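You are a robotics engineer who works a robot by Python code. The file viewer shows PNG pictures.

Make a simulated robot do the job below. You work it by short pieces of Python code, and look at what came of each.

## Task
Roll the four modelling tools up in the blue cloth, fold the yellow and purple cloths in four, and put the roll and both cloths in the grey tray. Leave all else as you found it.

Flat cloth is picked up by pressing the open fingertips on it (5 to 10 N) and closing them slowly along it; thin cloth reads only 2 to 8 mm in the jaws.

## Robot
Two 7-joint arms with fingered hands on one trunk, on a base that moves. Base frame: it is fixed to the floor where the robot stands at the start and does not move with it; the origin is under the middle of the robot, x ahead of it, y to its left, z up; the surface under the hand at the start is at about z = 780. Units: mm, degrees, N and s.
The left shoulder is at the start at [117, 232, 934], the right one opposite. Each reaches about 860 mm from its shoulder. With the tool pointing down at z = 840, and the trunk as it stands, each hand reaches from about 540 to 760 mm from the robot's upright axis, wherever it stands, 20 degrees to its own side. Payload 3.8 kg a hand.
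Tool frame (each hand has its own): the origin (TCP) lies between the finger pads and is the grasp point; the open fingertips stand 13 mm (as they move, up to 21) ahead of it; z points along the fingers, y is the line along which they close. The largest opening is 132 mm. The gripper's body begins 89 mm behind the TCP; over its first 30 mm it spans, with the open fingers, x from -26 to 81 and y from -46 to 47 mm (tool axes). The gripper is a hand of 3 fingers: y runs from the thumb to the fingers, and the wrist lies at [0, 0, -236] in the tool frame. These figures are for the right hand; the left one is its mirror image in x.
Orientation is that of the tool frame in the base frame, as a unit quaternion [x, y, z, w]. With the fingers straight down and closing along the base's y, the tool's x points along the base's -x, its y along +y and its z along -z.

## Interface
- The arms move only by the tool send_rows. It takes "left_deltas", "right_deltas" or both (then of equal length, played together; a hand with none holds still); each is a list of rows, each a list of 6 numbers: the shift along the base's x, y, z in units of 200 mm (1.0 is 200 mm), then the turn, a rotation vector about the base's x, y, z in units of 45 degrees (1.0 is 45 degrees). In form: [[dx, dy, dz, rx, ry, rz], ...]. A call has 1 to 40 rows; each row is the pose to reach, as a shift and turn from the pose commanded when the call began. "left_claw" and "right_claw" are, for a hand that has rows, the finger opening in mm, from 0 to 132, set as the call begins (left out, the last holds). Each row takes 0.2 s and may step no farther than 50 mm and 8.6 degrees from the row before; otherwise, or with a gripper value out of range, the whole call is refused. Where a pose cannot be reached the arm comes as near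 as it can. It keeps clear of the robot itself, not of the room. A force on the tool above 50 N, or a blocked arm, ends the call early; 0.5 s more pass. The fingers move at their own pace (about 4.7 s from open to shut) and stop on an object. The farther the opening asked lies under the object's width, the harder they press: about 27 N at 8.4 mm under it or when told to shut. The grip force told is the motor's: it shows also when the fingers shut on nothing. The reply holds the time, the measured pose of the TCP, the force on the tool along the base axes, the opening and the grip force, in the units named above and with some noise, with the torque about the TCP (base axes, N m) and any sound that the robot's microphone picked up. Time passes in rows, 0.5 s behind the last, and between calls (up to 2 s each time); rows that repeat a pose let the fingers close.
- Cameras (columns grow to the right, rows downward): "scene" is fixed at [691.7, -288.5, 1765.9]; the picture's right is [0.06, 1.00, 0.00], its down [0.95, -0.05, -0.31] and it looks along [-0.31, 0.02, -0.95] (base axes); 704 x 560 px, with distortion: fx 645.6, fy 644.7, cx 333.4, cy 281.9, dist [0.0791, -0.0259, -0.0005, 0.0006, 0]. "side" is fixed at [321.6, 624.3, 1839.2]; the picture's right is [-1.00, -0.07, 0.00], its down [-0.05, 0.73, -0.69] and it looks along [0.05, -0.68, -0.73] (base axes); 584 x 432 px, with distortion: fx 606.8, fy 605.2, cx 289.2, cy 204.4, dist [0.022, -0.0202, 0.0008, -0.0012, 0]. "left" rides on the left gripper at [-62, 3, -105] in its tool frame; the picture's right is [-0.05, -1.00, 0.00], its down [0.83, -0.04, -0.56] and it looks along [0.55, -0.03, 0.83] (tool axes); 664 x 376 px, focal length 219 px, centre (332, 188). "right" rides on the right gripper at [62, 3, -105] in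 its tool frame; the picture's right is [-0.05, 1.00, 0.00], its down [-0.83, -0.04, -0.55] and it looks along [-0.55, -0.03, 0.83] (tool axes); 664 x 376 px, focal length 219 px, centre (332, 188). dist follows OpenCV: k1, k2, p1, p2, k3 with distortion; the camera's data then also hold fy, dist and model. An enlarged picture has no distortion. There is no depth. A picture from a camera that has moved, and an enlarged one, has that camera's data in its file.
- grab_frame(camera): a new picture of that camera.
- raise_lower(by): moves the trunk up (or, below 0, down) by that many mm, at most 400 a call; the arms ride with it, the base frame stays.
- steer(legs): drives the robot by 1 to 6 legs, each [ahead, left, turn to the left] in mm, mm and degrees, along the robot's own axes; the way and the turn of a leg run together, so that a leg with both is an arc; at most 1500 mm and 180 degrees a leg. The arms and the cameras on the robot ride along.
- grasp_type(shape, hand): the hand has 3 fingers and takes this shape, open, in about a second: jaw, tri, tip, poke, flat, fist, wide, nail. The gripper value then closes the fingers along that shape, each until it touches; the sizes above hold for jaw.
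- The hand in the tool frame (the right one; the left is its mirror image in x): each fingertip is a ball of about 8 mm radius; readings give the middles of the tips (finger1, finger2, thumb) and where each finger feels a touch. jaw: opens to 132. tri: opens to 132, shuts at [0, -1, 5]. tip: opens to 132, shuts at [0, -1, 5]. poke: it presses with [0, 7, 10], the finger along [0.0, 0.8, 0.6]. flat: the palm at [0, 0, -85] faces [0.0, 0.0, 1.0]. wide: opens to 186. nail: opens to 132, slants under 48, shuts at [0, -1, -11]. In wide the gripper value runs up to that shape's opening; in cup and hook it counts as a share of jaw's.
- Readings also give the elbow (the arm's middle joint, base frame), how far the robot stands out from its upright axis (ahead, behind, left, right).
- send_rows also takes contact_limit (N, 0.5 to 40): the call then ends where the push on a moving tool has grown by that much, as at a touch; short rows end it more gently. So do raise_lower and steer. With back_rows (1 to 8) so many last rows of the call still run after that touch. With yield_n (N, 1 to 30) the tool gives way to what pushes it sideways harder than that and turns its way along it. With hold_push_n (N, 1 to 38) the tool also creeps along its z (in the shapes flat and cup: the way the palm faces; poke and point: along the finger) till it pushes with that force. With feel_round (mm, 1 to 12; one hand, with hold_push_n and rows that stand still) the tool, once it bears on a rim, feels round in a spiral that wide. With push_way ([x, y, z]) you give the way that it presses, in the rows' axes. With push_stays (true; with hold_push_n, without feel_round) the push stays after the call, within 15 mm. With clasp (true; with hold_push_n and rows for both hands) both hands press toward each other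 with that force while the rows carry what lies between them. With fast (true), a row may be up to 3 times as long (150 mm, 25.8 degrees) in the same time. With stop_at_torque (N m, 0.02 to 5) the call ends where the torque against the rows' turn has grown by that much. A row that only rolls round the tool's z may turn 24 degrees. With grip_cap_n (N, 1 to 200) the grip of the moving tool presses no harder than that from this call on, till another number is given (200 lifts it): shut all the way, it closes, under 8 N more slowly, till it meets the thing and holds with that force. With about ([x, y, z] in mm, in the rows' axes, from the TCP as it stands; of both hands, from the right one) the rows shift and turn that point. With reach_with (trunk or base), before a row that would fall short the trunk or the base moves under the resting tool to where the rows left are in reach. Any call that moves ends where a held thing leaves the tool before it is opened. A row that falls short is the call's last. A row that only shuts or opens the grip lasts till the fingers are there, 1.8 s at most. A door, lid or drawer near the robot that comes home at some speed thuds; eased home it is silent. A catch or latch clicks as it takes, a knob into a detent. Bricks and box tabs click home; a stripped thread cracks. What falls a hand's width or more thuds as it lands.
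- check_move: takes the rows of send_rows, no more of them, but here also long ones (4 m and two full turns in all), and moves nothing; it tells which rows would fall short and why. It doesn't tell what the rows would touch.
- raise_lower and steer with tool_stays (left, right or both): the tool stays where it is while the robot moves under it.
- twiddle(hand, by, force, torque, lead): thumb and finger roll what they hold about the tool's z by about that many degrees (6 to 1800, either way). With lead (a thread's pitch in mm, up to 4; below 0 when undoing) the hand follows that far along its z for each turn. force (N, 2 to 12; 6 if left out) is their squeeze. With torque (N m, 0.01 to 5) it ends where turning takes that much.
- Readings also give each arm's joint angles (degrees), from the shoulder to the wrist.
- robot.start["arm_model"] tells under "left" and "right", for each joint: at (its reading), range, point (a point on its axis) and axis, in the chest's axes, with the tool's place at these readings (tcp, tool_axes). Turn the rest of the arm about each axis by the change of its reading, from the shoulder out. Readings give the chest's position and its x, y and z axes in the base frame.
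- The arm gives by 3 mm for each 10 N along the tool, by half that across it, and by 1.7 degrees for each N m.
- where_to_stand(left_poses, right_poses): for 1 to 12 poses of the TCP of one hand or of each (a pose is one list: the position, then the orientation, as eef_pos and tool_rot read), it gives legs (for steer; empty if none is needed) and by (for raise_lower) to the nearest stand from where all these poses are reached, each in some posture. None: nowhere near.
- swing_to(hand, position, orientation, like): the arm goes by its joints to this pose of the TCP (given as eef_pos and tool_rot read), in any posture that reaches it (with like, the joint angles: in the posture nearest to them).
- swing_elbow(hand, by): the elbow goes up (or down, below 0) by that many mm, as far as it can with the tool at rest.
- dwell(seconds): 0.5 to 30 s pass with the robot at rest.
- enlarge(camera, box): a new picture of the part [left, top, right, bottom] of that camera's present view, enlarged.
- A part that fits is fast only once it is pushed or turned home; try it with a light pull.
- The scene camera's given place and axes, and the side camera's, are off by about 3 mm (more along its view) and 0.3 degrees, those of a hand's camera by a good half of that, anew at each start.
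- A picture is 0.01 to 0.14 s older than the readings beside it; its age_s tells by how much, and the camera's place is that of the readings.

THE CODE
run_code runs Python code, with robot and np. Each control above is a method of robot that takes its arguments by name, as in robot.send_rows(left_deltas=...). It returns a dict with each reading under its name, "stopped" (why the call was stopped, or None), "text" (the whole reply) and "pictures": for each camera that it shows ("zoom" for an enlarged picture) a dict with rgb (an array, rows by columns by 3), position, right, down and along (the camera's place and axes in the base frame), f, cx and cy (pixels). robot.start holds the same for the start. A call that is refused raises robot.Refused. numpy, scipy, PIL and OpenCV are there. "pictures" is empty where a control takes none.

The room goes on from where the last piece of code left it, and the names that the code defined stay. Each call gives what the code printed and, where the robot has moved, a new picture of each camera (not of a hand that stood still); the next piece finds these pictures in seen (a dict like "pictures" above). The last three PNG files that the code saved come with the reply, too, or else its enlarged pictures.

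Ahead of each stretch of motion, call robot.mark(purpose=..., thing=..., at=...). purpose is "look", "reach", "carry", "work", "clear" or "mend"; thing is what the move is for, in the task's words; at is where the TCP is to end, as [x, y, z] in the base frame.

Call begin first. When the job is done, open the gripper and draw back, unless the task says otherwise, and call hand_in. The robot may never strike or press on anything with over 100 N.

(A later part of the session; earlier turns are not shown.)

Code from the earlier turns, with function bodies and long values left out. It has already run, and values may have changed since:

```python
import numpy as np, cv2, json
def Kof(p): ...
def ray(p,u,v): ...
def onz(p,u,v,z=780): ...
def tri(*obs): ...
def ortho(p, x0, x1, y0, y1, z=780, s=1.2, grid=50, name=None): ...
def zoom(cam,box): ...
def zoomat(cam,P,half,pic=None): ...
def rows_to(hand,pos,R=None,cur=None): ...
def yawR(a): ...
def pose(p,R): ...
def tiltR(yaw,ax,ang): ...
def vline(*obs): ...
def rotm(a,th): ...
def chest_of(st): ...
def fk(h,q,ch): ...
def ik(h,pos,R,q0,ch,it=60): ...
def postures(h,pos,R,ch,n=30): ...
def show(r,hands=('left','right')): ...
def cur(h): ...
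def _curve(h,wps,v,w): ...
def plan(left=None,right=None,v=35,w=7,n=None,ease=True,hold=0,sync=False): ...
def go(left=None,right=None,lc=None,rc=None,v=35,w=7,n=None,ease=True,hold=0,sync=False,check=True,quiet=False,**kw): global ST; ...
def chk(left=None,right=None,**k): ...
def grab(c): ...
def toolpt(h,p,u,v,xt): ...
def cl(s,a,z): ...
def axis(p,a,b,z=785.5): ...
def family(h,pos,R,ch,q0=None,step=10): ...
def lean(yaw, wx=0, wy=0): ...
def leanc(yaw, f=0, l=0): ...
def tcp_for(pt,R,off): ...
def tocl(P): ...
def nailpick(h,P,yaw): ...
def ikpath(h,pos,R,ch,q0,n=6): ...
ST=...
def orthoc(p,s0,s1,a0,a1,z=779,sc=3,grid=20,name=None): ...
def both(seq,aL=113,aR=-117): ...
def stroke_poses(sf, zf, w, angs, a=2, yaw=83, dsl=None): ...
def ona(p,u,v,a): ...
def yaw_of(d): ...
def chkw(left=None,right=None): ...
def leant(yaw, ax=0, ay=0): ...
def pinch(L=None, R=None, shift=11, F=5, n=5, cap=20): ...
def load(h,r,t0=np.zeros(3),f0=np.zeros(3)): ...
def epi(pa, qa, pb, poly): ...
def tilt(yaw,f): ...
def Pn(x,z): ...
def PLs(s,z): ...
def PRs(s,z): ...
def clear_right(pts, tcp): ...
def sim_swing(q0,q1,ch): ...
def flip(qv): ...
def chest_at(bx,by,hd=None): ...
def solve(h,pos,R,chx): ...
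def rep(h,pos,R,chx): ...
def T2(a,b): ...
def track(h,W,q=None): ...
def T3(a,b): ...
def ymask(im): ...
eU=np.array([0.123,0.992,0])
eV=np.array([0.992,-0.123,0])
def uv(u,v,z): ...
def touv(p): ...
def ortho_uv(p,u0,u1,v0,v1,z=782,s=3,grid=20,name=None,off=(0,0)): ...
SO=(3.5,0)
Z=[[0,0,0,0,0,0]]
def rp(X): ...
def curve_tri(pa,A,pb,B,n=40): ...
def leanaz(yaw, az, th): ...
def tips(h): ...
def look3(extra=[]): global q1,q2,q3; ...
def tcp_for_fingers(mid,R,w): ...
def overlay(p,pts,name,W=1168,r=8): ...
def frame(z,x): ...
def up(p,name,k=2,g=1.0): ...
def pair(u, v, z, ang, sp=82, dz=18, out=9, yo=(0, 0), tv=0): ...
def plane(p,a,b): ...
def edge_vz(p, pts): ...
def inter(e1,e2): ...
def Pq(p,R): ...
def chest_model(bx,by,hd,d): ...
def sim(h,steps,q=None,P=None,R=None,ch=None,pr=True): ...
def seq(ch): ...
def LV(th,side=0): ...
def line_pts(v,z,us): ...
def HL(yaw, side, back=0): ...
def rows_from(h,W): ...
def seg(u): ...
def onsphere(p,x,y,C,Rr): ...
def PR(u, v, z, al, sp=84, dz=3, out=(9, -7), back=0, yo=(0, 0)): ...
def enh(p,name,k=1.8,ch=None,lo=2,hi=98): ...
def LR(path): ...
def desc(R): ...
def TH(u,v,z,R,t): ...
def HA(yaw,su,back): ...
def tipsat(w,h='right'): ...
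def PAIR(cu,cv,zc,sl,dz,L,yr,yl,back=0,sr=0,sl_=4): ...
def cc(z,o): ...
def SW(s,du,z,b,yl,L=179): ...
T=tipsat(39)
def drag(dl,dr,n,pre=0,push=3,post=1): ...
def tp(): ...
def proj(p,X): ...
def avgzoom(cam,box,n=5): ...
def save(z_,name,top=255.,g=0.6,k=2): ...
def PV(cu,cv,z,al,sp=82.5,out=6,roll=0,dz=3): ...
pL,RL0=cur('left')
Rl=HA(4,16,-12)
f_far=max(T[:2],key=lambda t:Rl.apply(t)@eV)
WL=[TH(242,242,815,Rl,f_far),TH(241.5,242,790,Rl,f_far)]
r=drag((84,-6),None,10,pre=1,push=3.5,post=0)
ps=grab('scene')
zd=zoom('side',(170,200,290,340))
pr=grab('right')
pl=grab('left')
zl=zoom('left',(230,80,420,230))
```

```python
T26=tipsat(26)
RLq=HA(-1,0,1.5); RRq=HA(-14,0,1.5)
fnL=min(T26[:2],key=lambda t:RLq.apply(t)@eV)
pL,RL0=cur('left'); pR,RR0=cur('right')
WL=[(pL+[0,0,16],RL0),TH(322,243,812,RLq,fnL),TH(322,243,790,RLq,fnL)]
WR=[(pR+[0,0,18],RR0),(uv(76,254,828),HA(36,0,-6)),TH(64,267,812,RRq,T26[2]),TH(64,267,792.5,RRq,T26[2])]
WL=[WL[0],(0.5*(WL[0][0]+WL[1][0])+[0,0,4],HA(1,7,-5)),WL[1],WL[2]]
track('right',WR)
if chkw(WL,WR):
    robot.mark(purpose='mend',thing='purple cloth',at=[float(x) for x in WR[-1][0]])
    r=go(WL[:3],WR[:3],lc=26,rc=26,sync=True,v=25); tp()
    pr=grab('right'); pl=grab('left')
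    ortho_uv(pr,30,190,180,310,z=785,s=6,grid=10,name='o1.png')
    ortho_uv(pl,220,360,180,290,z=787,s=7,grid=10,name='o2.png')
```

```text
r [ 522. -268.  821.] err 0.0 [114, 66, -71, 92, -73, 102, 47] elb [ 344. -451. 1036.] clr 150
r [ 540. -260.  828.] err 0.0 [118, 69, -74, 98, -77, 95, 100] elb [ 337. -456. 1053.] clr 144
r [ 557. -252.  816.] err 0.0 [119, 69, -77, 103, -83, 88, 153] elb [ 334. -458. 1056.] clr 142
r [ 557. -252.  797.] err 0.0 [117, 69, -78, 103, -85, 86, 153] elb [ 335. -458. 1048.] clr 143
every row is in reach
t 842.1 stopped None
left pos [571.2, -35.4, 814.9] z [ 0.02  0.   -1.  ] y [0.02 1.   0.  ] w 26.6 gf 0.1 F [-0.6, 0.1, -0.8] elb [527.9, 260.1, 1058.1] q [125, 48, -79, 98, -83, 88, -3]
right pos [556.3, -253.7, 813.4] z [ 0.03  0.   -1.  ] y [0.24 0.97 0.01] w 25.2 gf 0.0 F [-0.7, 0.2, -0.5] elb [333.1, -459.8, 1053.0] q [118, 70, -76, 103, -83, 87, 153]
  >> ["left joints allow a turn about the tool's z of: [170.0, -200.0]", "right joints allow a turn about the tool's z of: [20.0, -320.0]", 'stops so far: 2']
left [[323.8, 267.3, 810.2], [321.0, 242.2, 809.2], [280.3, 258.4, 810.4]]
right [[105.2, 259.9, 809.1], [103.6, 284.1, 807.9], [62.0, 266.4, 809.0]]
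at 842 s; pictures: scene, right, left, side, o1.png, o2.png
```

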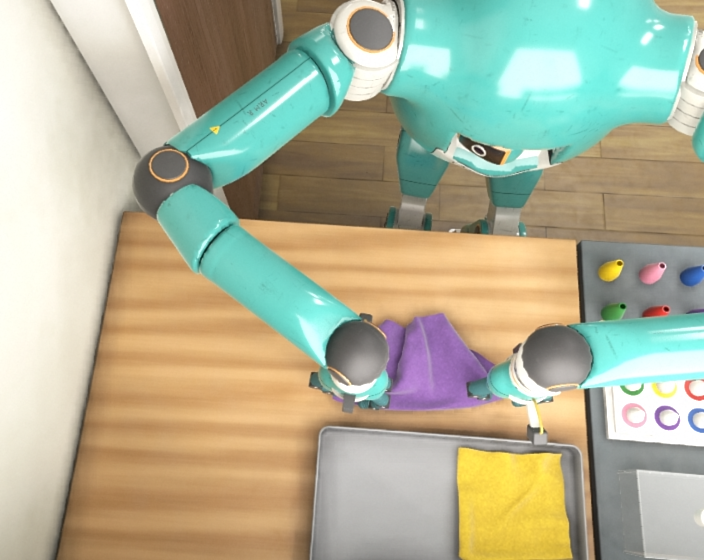

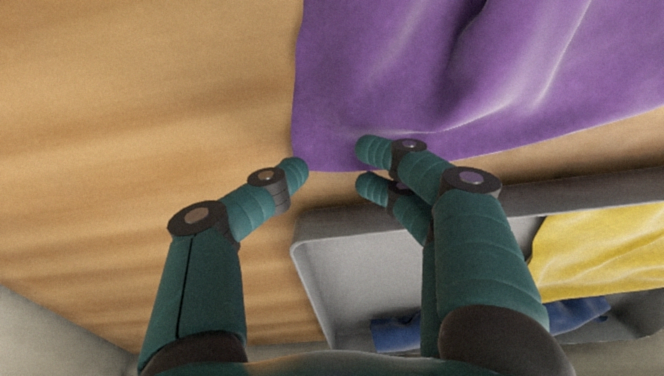

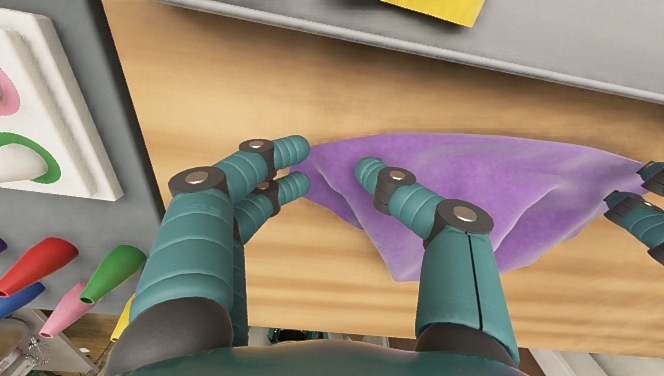

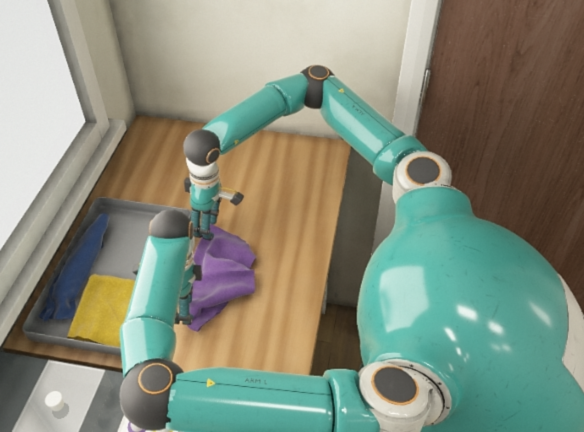

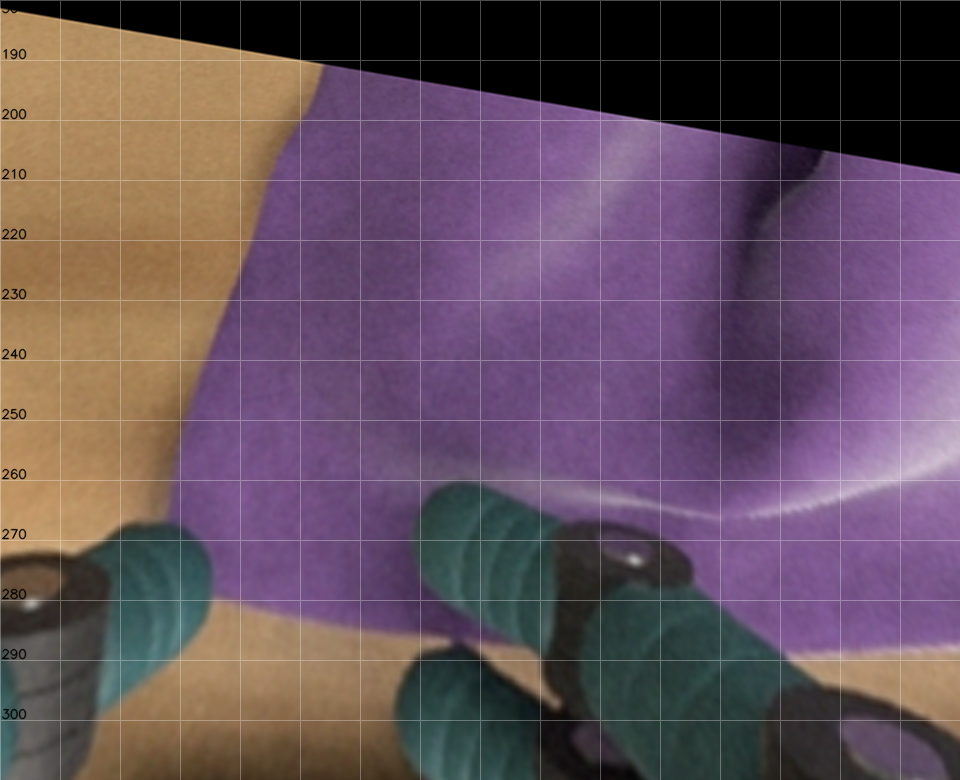

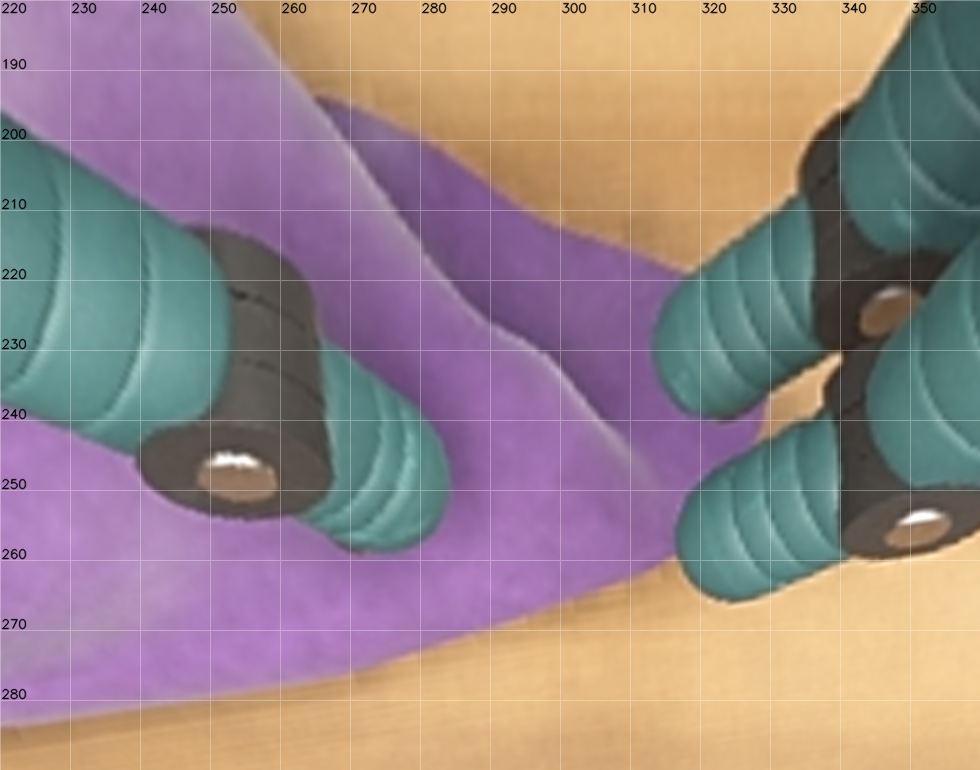

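```python
RLq=HA(1,0,1.0); RRq=HA(-14,0,1.0)
WL=[TH(319.5,246,800,RLq,fnL),TH(319.5,246,790,RLq,fnL)]; WR=[TH(66,269.5,802,RRq,T26[2]),TH(66,269.5,792.5,RRq,T26[2])]
r=go(WL,WR,sync=True,v=12,quiet=True)
r=robot.send_rows(left_deltas=Z*4,right_deltas=Z*4,hold_push_n=5,push_way=[0,0,-1]); ST.update(r); show(r); tp()
def rowsuv(du,dv,n,post):
    D=np.r_[eU[:2]*du+eV[:2]*dv,0]; rows=[list(map(float,np.r_[D*(k+1)/n/200,0,0,0])) for k in range(n)]; return rows+[rows[-1]]*post
r=robot.send_rows(left_deltas=rowsuv(-14,2,5,3),right_deltas=rowsuv(14,1,5,3),left_claw=0,right_claw=0,grip_cap_n=20,hold_push_n=5,push_way=[0,0,-1]); ST.update(r); show(r); tp()
for h in('left','right'):
    t=np.array(tips(h)); print(h,'sep',np.linalg.norm((t[:2].mean(0)-t[2])).round(1))
zr=zoom('right',(220,70,480,250)); up(zr,'zr.png',2,0.7)
zl=zoom('left',(220,70,480,250)); up(zl,'zl.png',2,0.8)
```

```text
t 844.0 stopped None
left pos [574.6, -38.0, 791.9] z [ 0.02  0.   -1.  ] y [-0.01  1.   -0.  ] w 27.0 gf 0.0 F [-0.1, 0.7, 7.1] elb [529.9, 257.1, 1046.0] q [123, 46, -80, 97, -85, 86, -1]
right pos [560.1, -250.5, 795.0] z [ 0.02  0.   -1.  ] y [0.24 0.97 0.  ] w 25.9 gf 0.0 F [-0.3, -0.5, 5.5] elb [339.0, -454.9, 1047.9] q [117, 68, -78, 102, -84, 86, 153]
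left [[322.0, 270.4, 787.2], [318.7, 246.5, 787.4], [278.1, 262.7, 787.5]]
right [[108.8, 263.2, 790.7], [107.2, 287.4, 789.3], [65.6, 269.8, 790.7]]
t 846.1 stopped None
left pos [574.5, -53.2, 792.6] z [ 0.02 -0.   -1.  ] y [-0.01  1.   -0.  ] w 0.0 gf 20.1 F [-1.2, 0.2, 3.3] elb [531.2, 243.0, 1045.1] q [124, 44, -80, 94, -85, 86, -1]
right pos [562.9, -236.1, 795.4] z [ 0.01  0.   -1.  ] y [0.24 0.97 0.01] w 0.0 gf 19.9 F [-0.2, 1.0, 4.4] elb [347.9, -447.0, 1045.9] q [118, 66, -78, 101, -84, 86, 154]
left [[291.8, 273.5, 786.7], [291.3, 249.5, 787.6], [279.4, 262.4, 788.7]]
right [[108.0, 262.5, 789.9], [102.4, 285.6, 790.0], [94.7, 271.7, 791.4]]
left sep 12.3
right sep 10.8
at 846 s; pictures: scene, right, left, side, zr.png, zl.png
```

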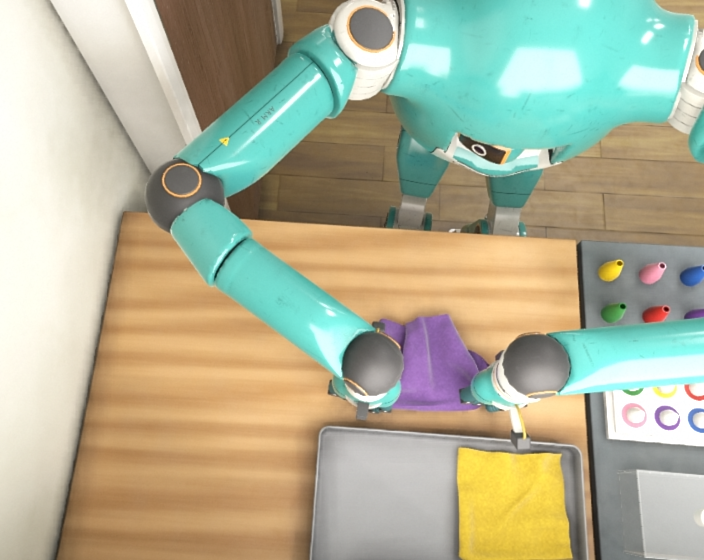

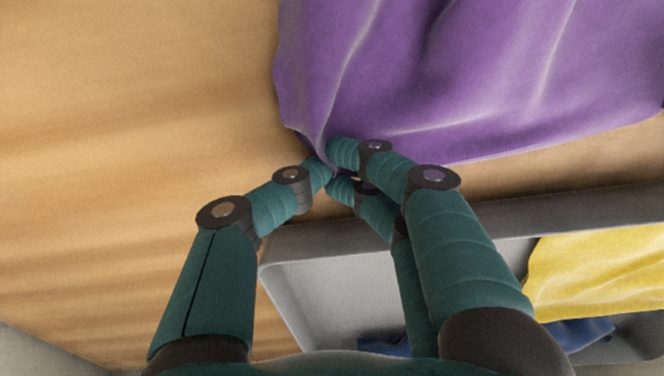

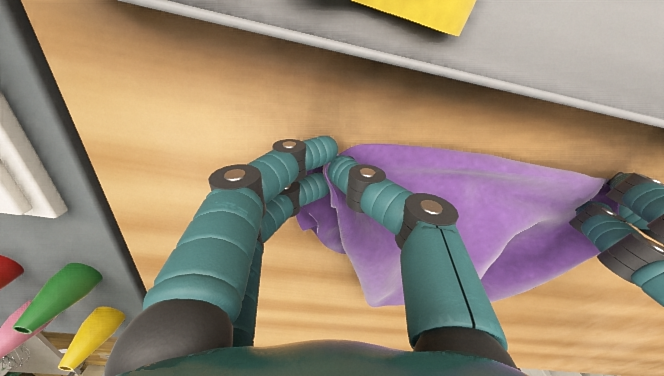

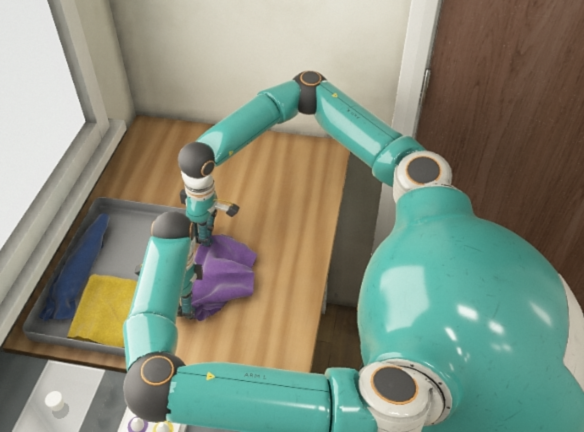

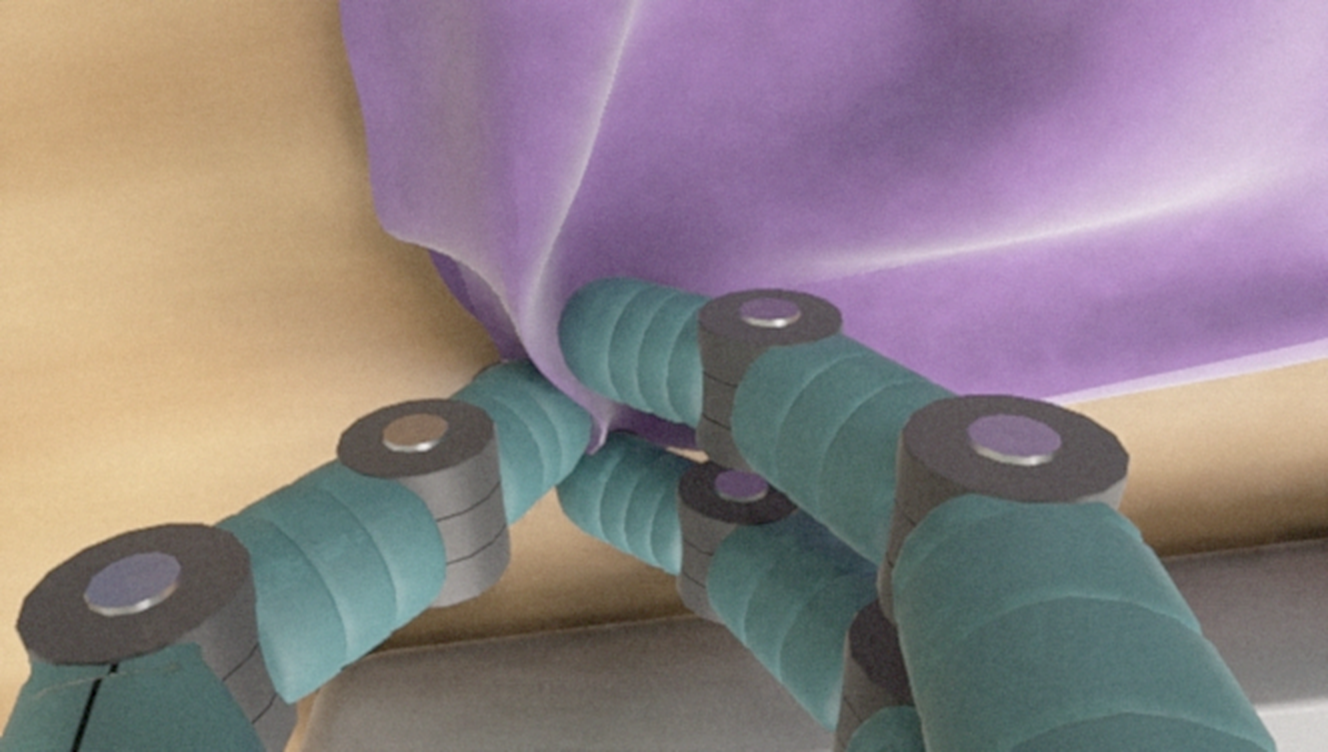

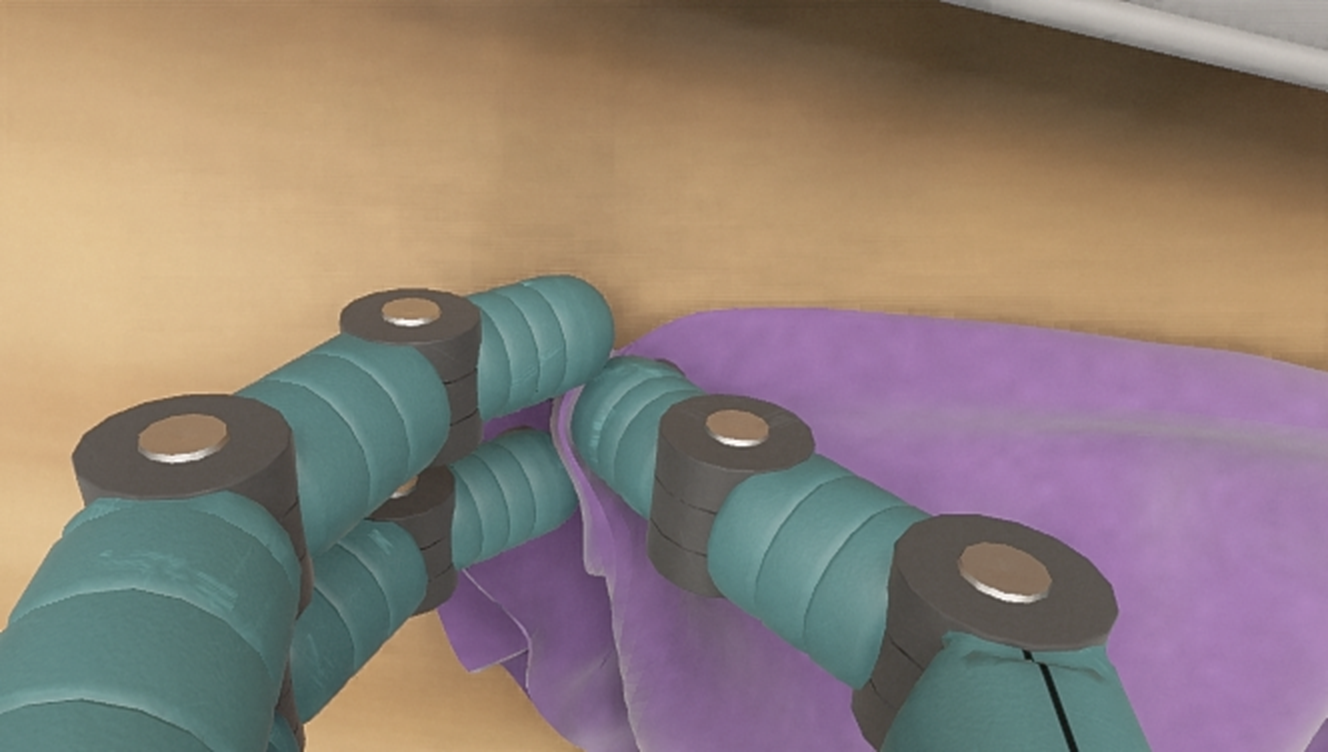

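```python
pL,RL0=cur('left'); pR,RR0=cur('right'); print(touv(pL),touv(pR),np.linalg.norm(pL-pR))
def PU(cu,cv,z,sl,bk,sp=186,yl=4,yr=-11,sur=0,sul=0,dz=2.8):
    a=np.radians(sl); s=np.array([np.cos(a),-np.sin(a)]); e=np.array([np.sin(a),np.cos(a)]); c=np.array([cu,cv])
    lL=-e*bk+s*sul; lR=-e*bk+s*sur
    return (uv(*(c+s*sp/2),z-dz/2),HA(-7+sl+yl,lL[0],-lL[1])),(uv(*(c-s*sp/2),z+dz/2),HA(-7+sl+yr,lR[0],-lR[1]))
P=[PU(193,266,815,4,3),PU(200,268,880,6,14,yr=-8),PU(210,282,952,8,24,yr=-5,yl=2)]
WL=[p[0] for p in P]; WR=[p[1] for p in P]
track('right',WR); track('left',WL)
if chkw(WL,WR):
    robot.mark(purpose='mend',thing='purple cloth',at=[float(x) for x in WR[-1][0]])
    r=go(WL,WR,sync=True,v=16,w=4,hold=2)
    zs=zoom('scene',(330,300,560,470)); up(zs,'zs.png',2,0.7)
    zd=zoom('side',(150,190,290,340)); up(zd,'zd.png',2,0.8)
```

```text
[285.1401 262.2876] [102.2765 273.2771] 183.28887036587898
r [ 562. -238.  816.] err 0.0 [119, 68, -77, 103, -84, 87, 155] elb [ 340. -452. 1057.] clr 148
r [ 568. -232.  881.] err 0.0 [124, 72, -74, 110, -87, 86, 155] elb [ 322. -461. 1084.] clr 135
r [ 586. -223.  953.] err 0.0 [130, 73, -70, 111, -89, 87, 151] elb [ 314. -459. 1108.] clr 131
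l [572. -52. 814.] err 0.0 [126, 45, -80, 96, -85, 87, 1] elb [ 528.  246. 1058.] 
l [571. -46. 879.] err 0.0 [133, 48, -79, 104, -88, 91, 9] elb [ 519.  254. 1102.] 
l [583. -37. 951.] err 0.0 [141, 50, -77, 106, -90, 96, 10] elb [ 504.  259. 1142.] 
every row is in reach
t 849.0 stopped None
left pos [584.1, -36.8, 949.3] z [ 0.4   0.01 -0.92] y [-0.05  1.   -0.02] w 0.0 gf 20.2 F [-0.6, -0.2, -0.8] elb [505.1, 259.0, 1141.0] q [141, 50, -77, 106, -90, 96, 10]
right pos [585.7, -224.0, 951.9] z [ 0.41 -0.   -0.91] y [0.06 1.   0.03] w 0.0 gf 20.3 F [-0.4, 0.7, -0.7] elb [315.1, -460.1, 1107.0] q [130, 73, -70, 111, -90, 87, 152]
  >> ["left joints allow a turn about the tool's z of: [180.0, -160.0]", "right joints allow a turn about the tool's z of: [20.0, -320.0]", 'stops so far: 2']
at 850 s; pictures: scene, right, left, side, zs.png, zd.png
```

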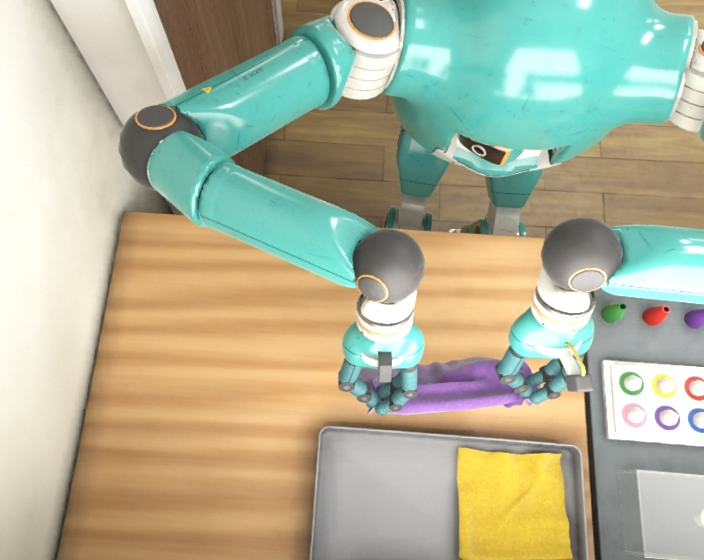

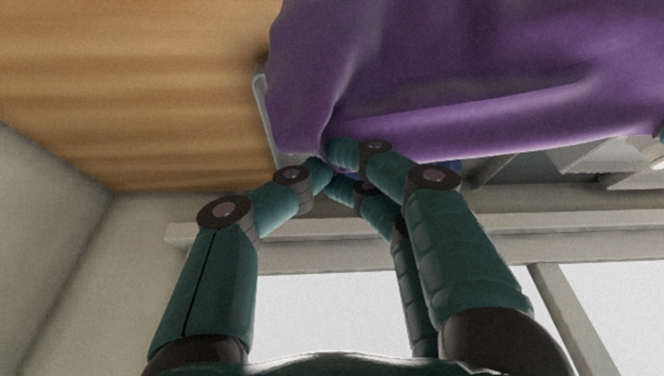

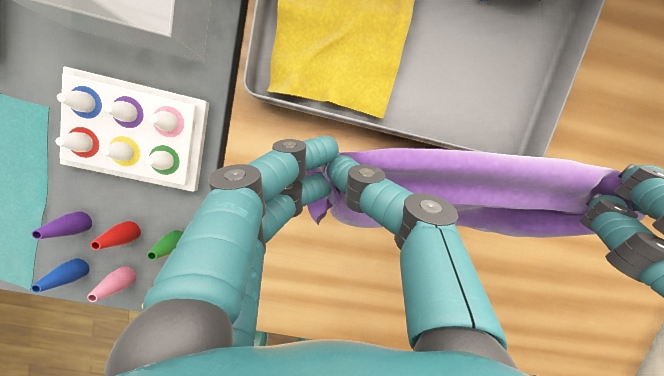

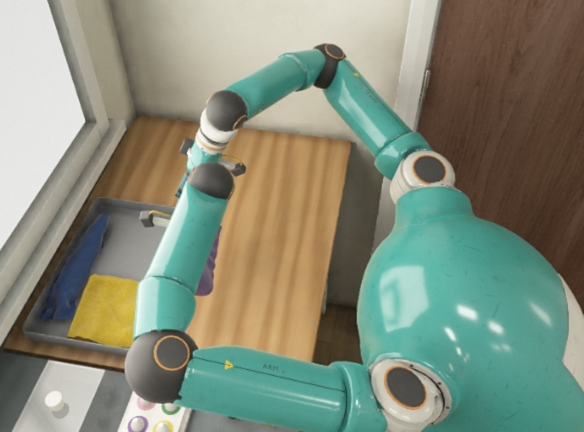

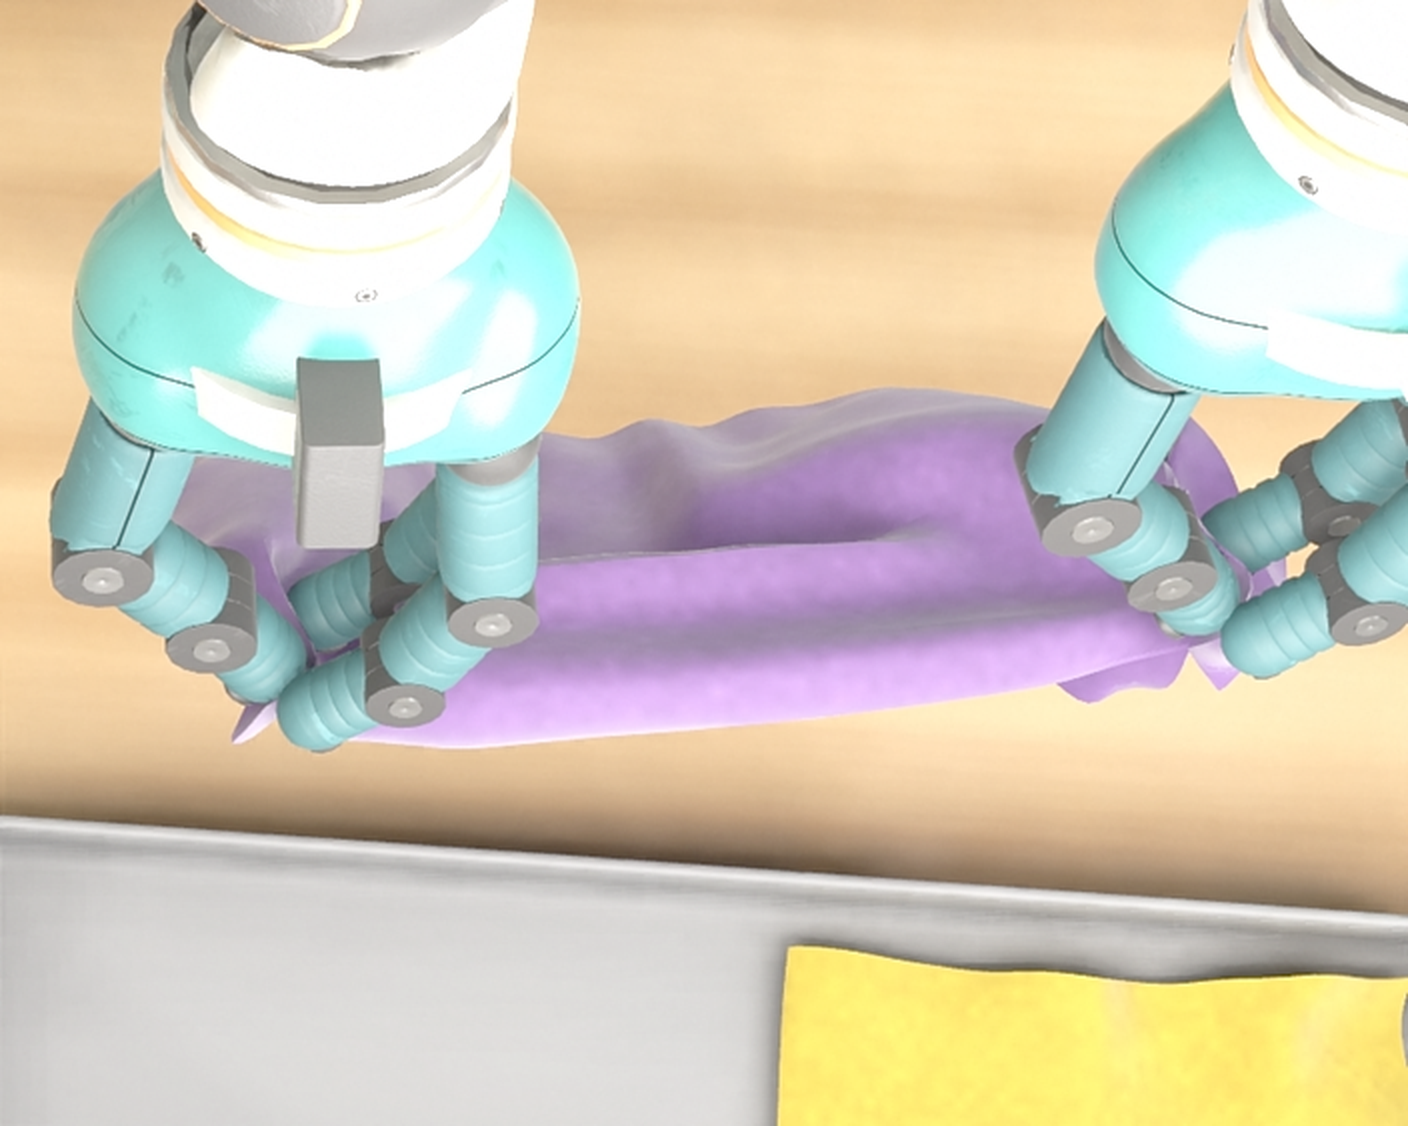

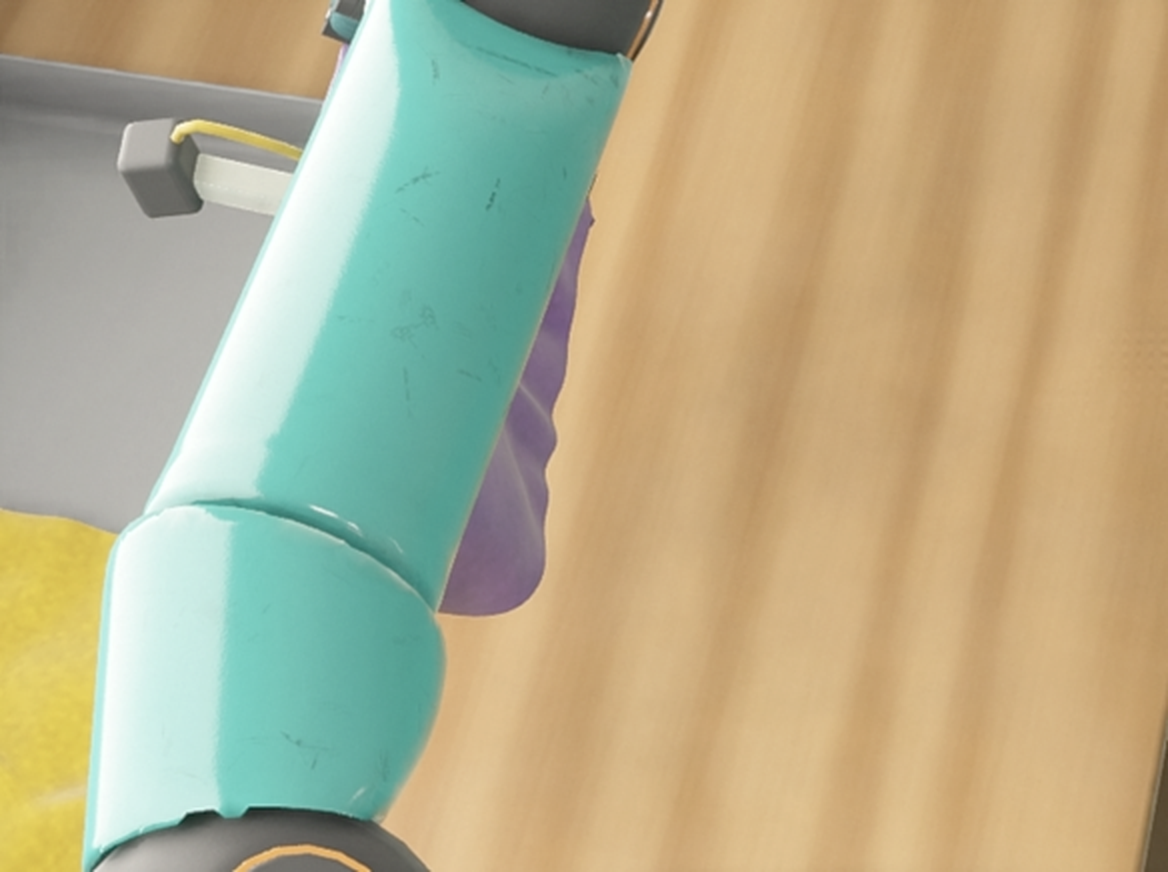

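```python
P=[PU(214,306,932,8,26,yr=-4,yl=2,sur=3,sul=3),PU(214,304,906,8,27,yr=-4,yl=2,sur=4,sul=4),PU(212,268,892,9,28,yr=-3,yl=2,sur=6,sul=6),
   PU(208,215,873,12,28,yr=-2,yl=1,sur=9,sul=9),PU(204,165,849,14,28,yr=-1,yl=0,sur=12,sul=11),PU(200,120,830,16,28,yr=0,yl=0,sur=14,sul=13)]
WL=[p[0] for p in P]; WR=[p[1] for p in P]
track('right',WR); track('left',WL); chkw(WL,WR)
```

```text
r [ 610. -222.  933.] err 0.1 [129, 70, -72, 109, -95, 85, 151] elb [ 330. -449. 1100.] clr 145
r [ 608. -222.  907.] err 0.1 [127, 70, -74, 112, -99, 83, 154] elb [ 331. -452. 1090.] clr 144
r [ 574. -220.  893.] err 0.1 [126, 73, -74, 122, -102, 84, 159] elb [ 320. -462. 1089.] clr 133
r [ 526. -217.  874.] err 0.2 [125, 75, -75, 133, -104, 86, 164] elb [ 308. -471. 1088.] clr 123
r [ 479. -214.  850.] err 0.0 [124, 76, -77, 144, -108, 90, 171] elb [ 308. -473. 1083.] clr 122
r [ 437. -212.  831.] err 18.0 [111, 67, -63, 144, -105, 105, 172] elb [ 342. -455. 1029.] clr 147
l [607. -36. 931.] err 0.1 [138, 52, -78, 107, -95, 91, 9] elb [ 509.  273. 1127.] 
l [605. -36. 905.] err 0.1 [135, 52, -80, 110, -99, 89, 12] elb [ 513.  277. 1115.] 
l [568. -34. 891.] err 0.1 [135, 53, -80, 120, -101, 89, 22] elb [ 514.  280. 1113.] 
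l [510. -31. 872.] err 0.0 [135, 51, -80, 130, -102, 91, 37] elb [ 516.  267. 1111.] 
l [457. -30. 848.] err 0.0 [134, 45, -81, 138, -105, 94, 51] elb [ 519.  236. 1104.] 
l [408. -29. 829.] err 0.0 [135, 37, -82, 144, -106, 97, 67] elb [ 518.  190. 1096.] 
right hand would fall short: row 6 (row 6: joint 4 at its end (1 is at the shoulder); short by 45.0 mm and 4.0 degrees; the last pose is in reach with the trunk moved by 50.0 mm; with reach_with the robot looks for a place from wh
at 850 s; pictures: scene, side
```

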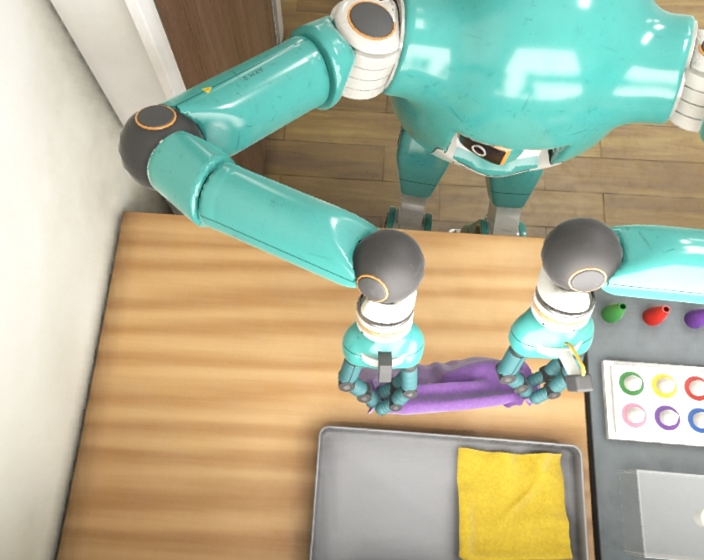

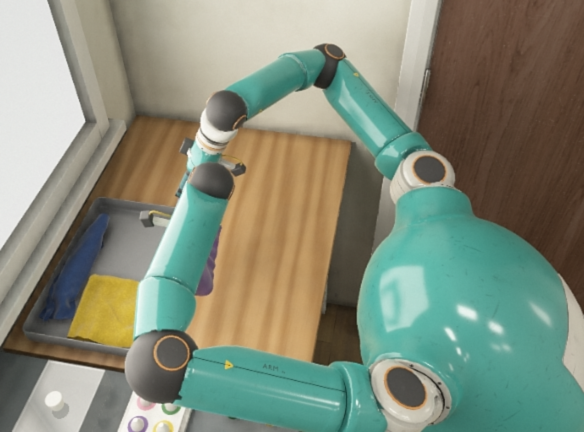

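```python
def PU2(cu,cv,z,sl,bl,br,**k): return PU(cu,cv,z,sl,bl,**k)[0],PU(cu,cv,z,sl,br,**k)[1]
P=[PU2(216,310,932,8,26,26,yr=-4,yl=2,sur=3,sul=3),PU2(216,310,907,8,27,27,yr=-4,yl=2,sur=4,sul=4),PU2(214,272,893,9,28,27,yr=-2,yl=2,sur=5,sul=6),
   PU2(211,222,874,12,27,24,yr=0,yl=1,sur=7,sul=9),PU2(208,175,850,15,26,20,yr=2,yl=0,sur=9,sul=12),PU2(205,134,830,18,24,17,yr=3,yl=0,sur=10,sul=15)]
WL=[p[0] for p in P]; WR=[p[1] for p in P]
track('right',WR); track('left',WL); ok=chkw(WL,WR)
```

```text
r [ 615. -221.  933.] err 0.1 [129, 69, -72, 108, -95, 85, 151] elb [ 333. -447. 1100.] clr 147
r [ 615. -221.  908.] err 0.1 [127, 69, -74, 111, -99, 83, 154] elb [ 334. -449. 1090.] clr 147
r [ 578. -218.  894.] err 0.1 [126, 72, -74, 120, -100, 84, 157] elb [ 321. -461. 1089.] clr 135
r [ 533. -215.  875.] err 0.2 [126, 74, -75, 128, -99, 86, 158] elb [ 313. -468. 1089.] clr 127
r [ 491. -211.  851.] err 0.2 [125, 75, -76, 135, -98, 87, 158] elb [ 311. -470. 1085.] clr 125
r [ 455. -208.  831.] err 0.1 [124, 75, -77, 141, -98, 88, 160] elb [ 311. -472. 1081.] clr 124
l [612. -35. 931.] err 0.1 [138, 52, -79, 106, -95, 91, 8] elb [ 510.  274. 1127.] 
l [612. -35. 906.] err 0.1 [135, 53, -80, 109, -99, 88, 11] elb [ 513.  278. 1114.] 
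l [572. -32. 892.] err 0.2 [135, 53, -80, 119, -101, 89, 21] elb [ 513.  282. 1113.] 
l [517. -29. 873.] err 0.0 [134, 52, -79, 129, -102, 90, 34] elb [ 515.  275. 1109.] 
l [465. -27. 849.] err 0.0 [133, 48, -80, 138, -104, 92, 49] elb [ 520.  253. 1101.] 
l [420. -26. 829.] err 0.0 [132, 42, -80, 144, -106, 93, 63] elb [ 522.  223. 1090.] 
every row is in reach
at 850 s; pictures: scene, side
```

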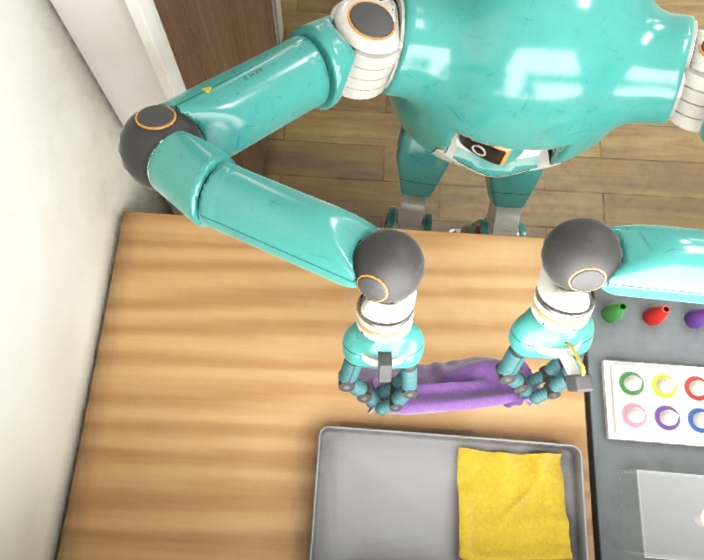

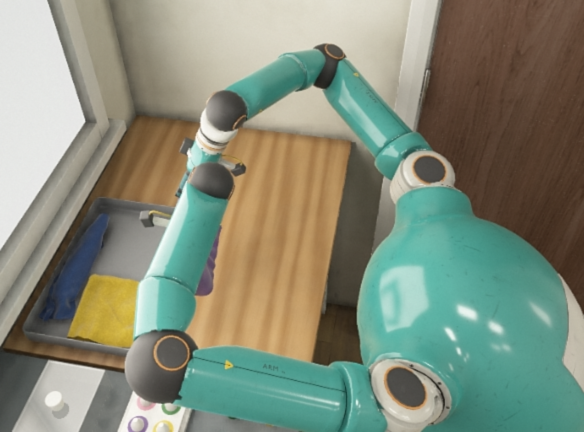

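```python
P[-1]=PU2(205,134,830,18,21,16,yr=3,yl=0,sur=10,sul=15); P[-2]=PU2(208,175,850,15,25,20,yr=2,yl=0,sur=9,sul=12)
WL=[p[0] for p in P]; WR=[p[1] for p in P]
robot.mark(purpose='mend',thing='purple cloth',at=[float(x) for x in WR[-1][0]])
r=go(WL,WR,sync=True,v=16,w=4)
ps=grab('scene')
ortho_uv(ps,20,400,40,330,z=785,s=3,grid=20,name='o1.png',off=SO)
zs=zoom('scene',(330,270,560,430)); up(zs,'zs.png',2,0.8)
```

```text
t 853.4 stopped None
left pos [418.3, -25.5, 828.3] z [ 0.4  -0.18 -0.9 ] y [-0.14  0.96 -0.25] w 0.0 gf 20.4 F [-0.3, -0.2, -0.8] elb [524.0, 235.1, 1085.0] q [131, 44, -79, 143, -105, 92, 61]
right pos [454.8, -208.4, 830.9] z [ 0.3  -0.12 -0.95] y [-0.21  0.96 -0.18] w 0.0 gf 19.8 F [-0.4, 0.5, -0.2] elb [312.9, -470.8, 1079.1] q [123, 74, -77, 140, -97, 88, 160]
  >> ["left joints allow a turn about the tool's z of: [240.0, -120.0]", "right joints allow a turn about the tool's z of: [10.0, -330.0]", 'stops so far: 2']
at 853 s; pictures: scene, right, left, side, o1.png, zs.png
```

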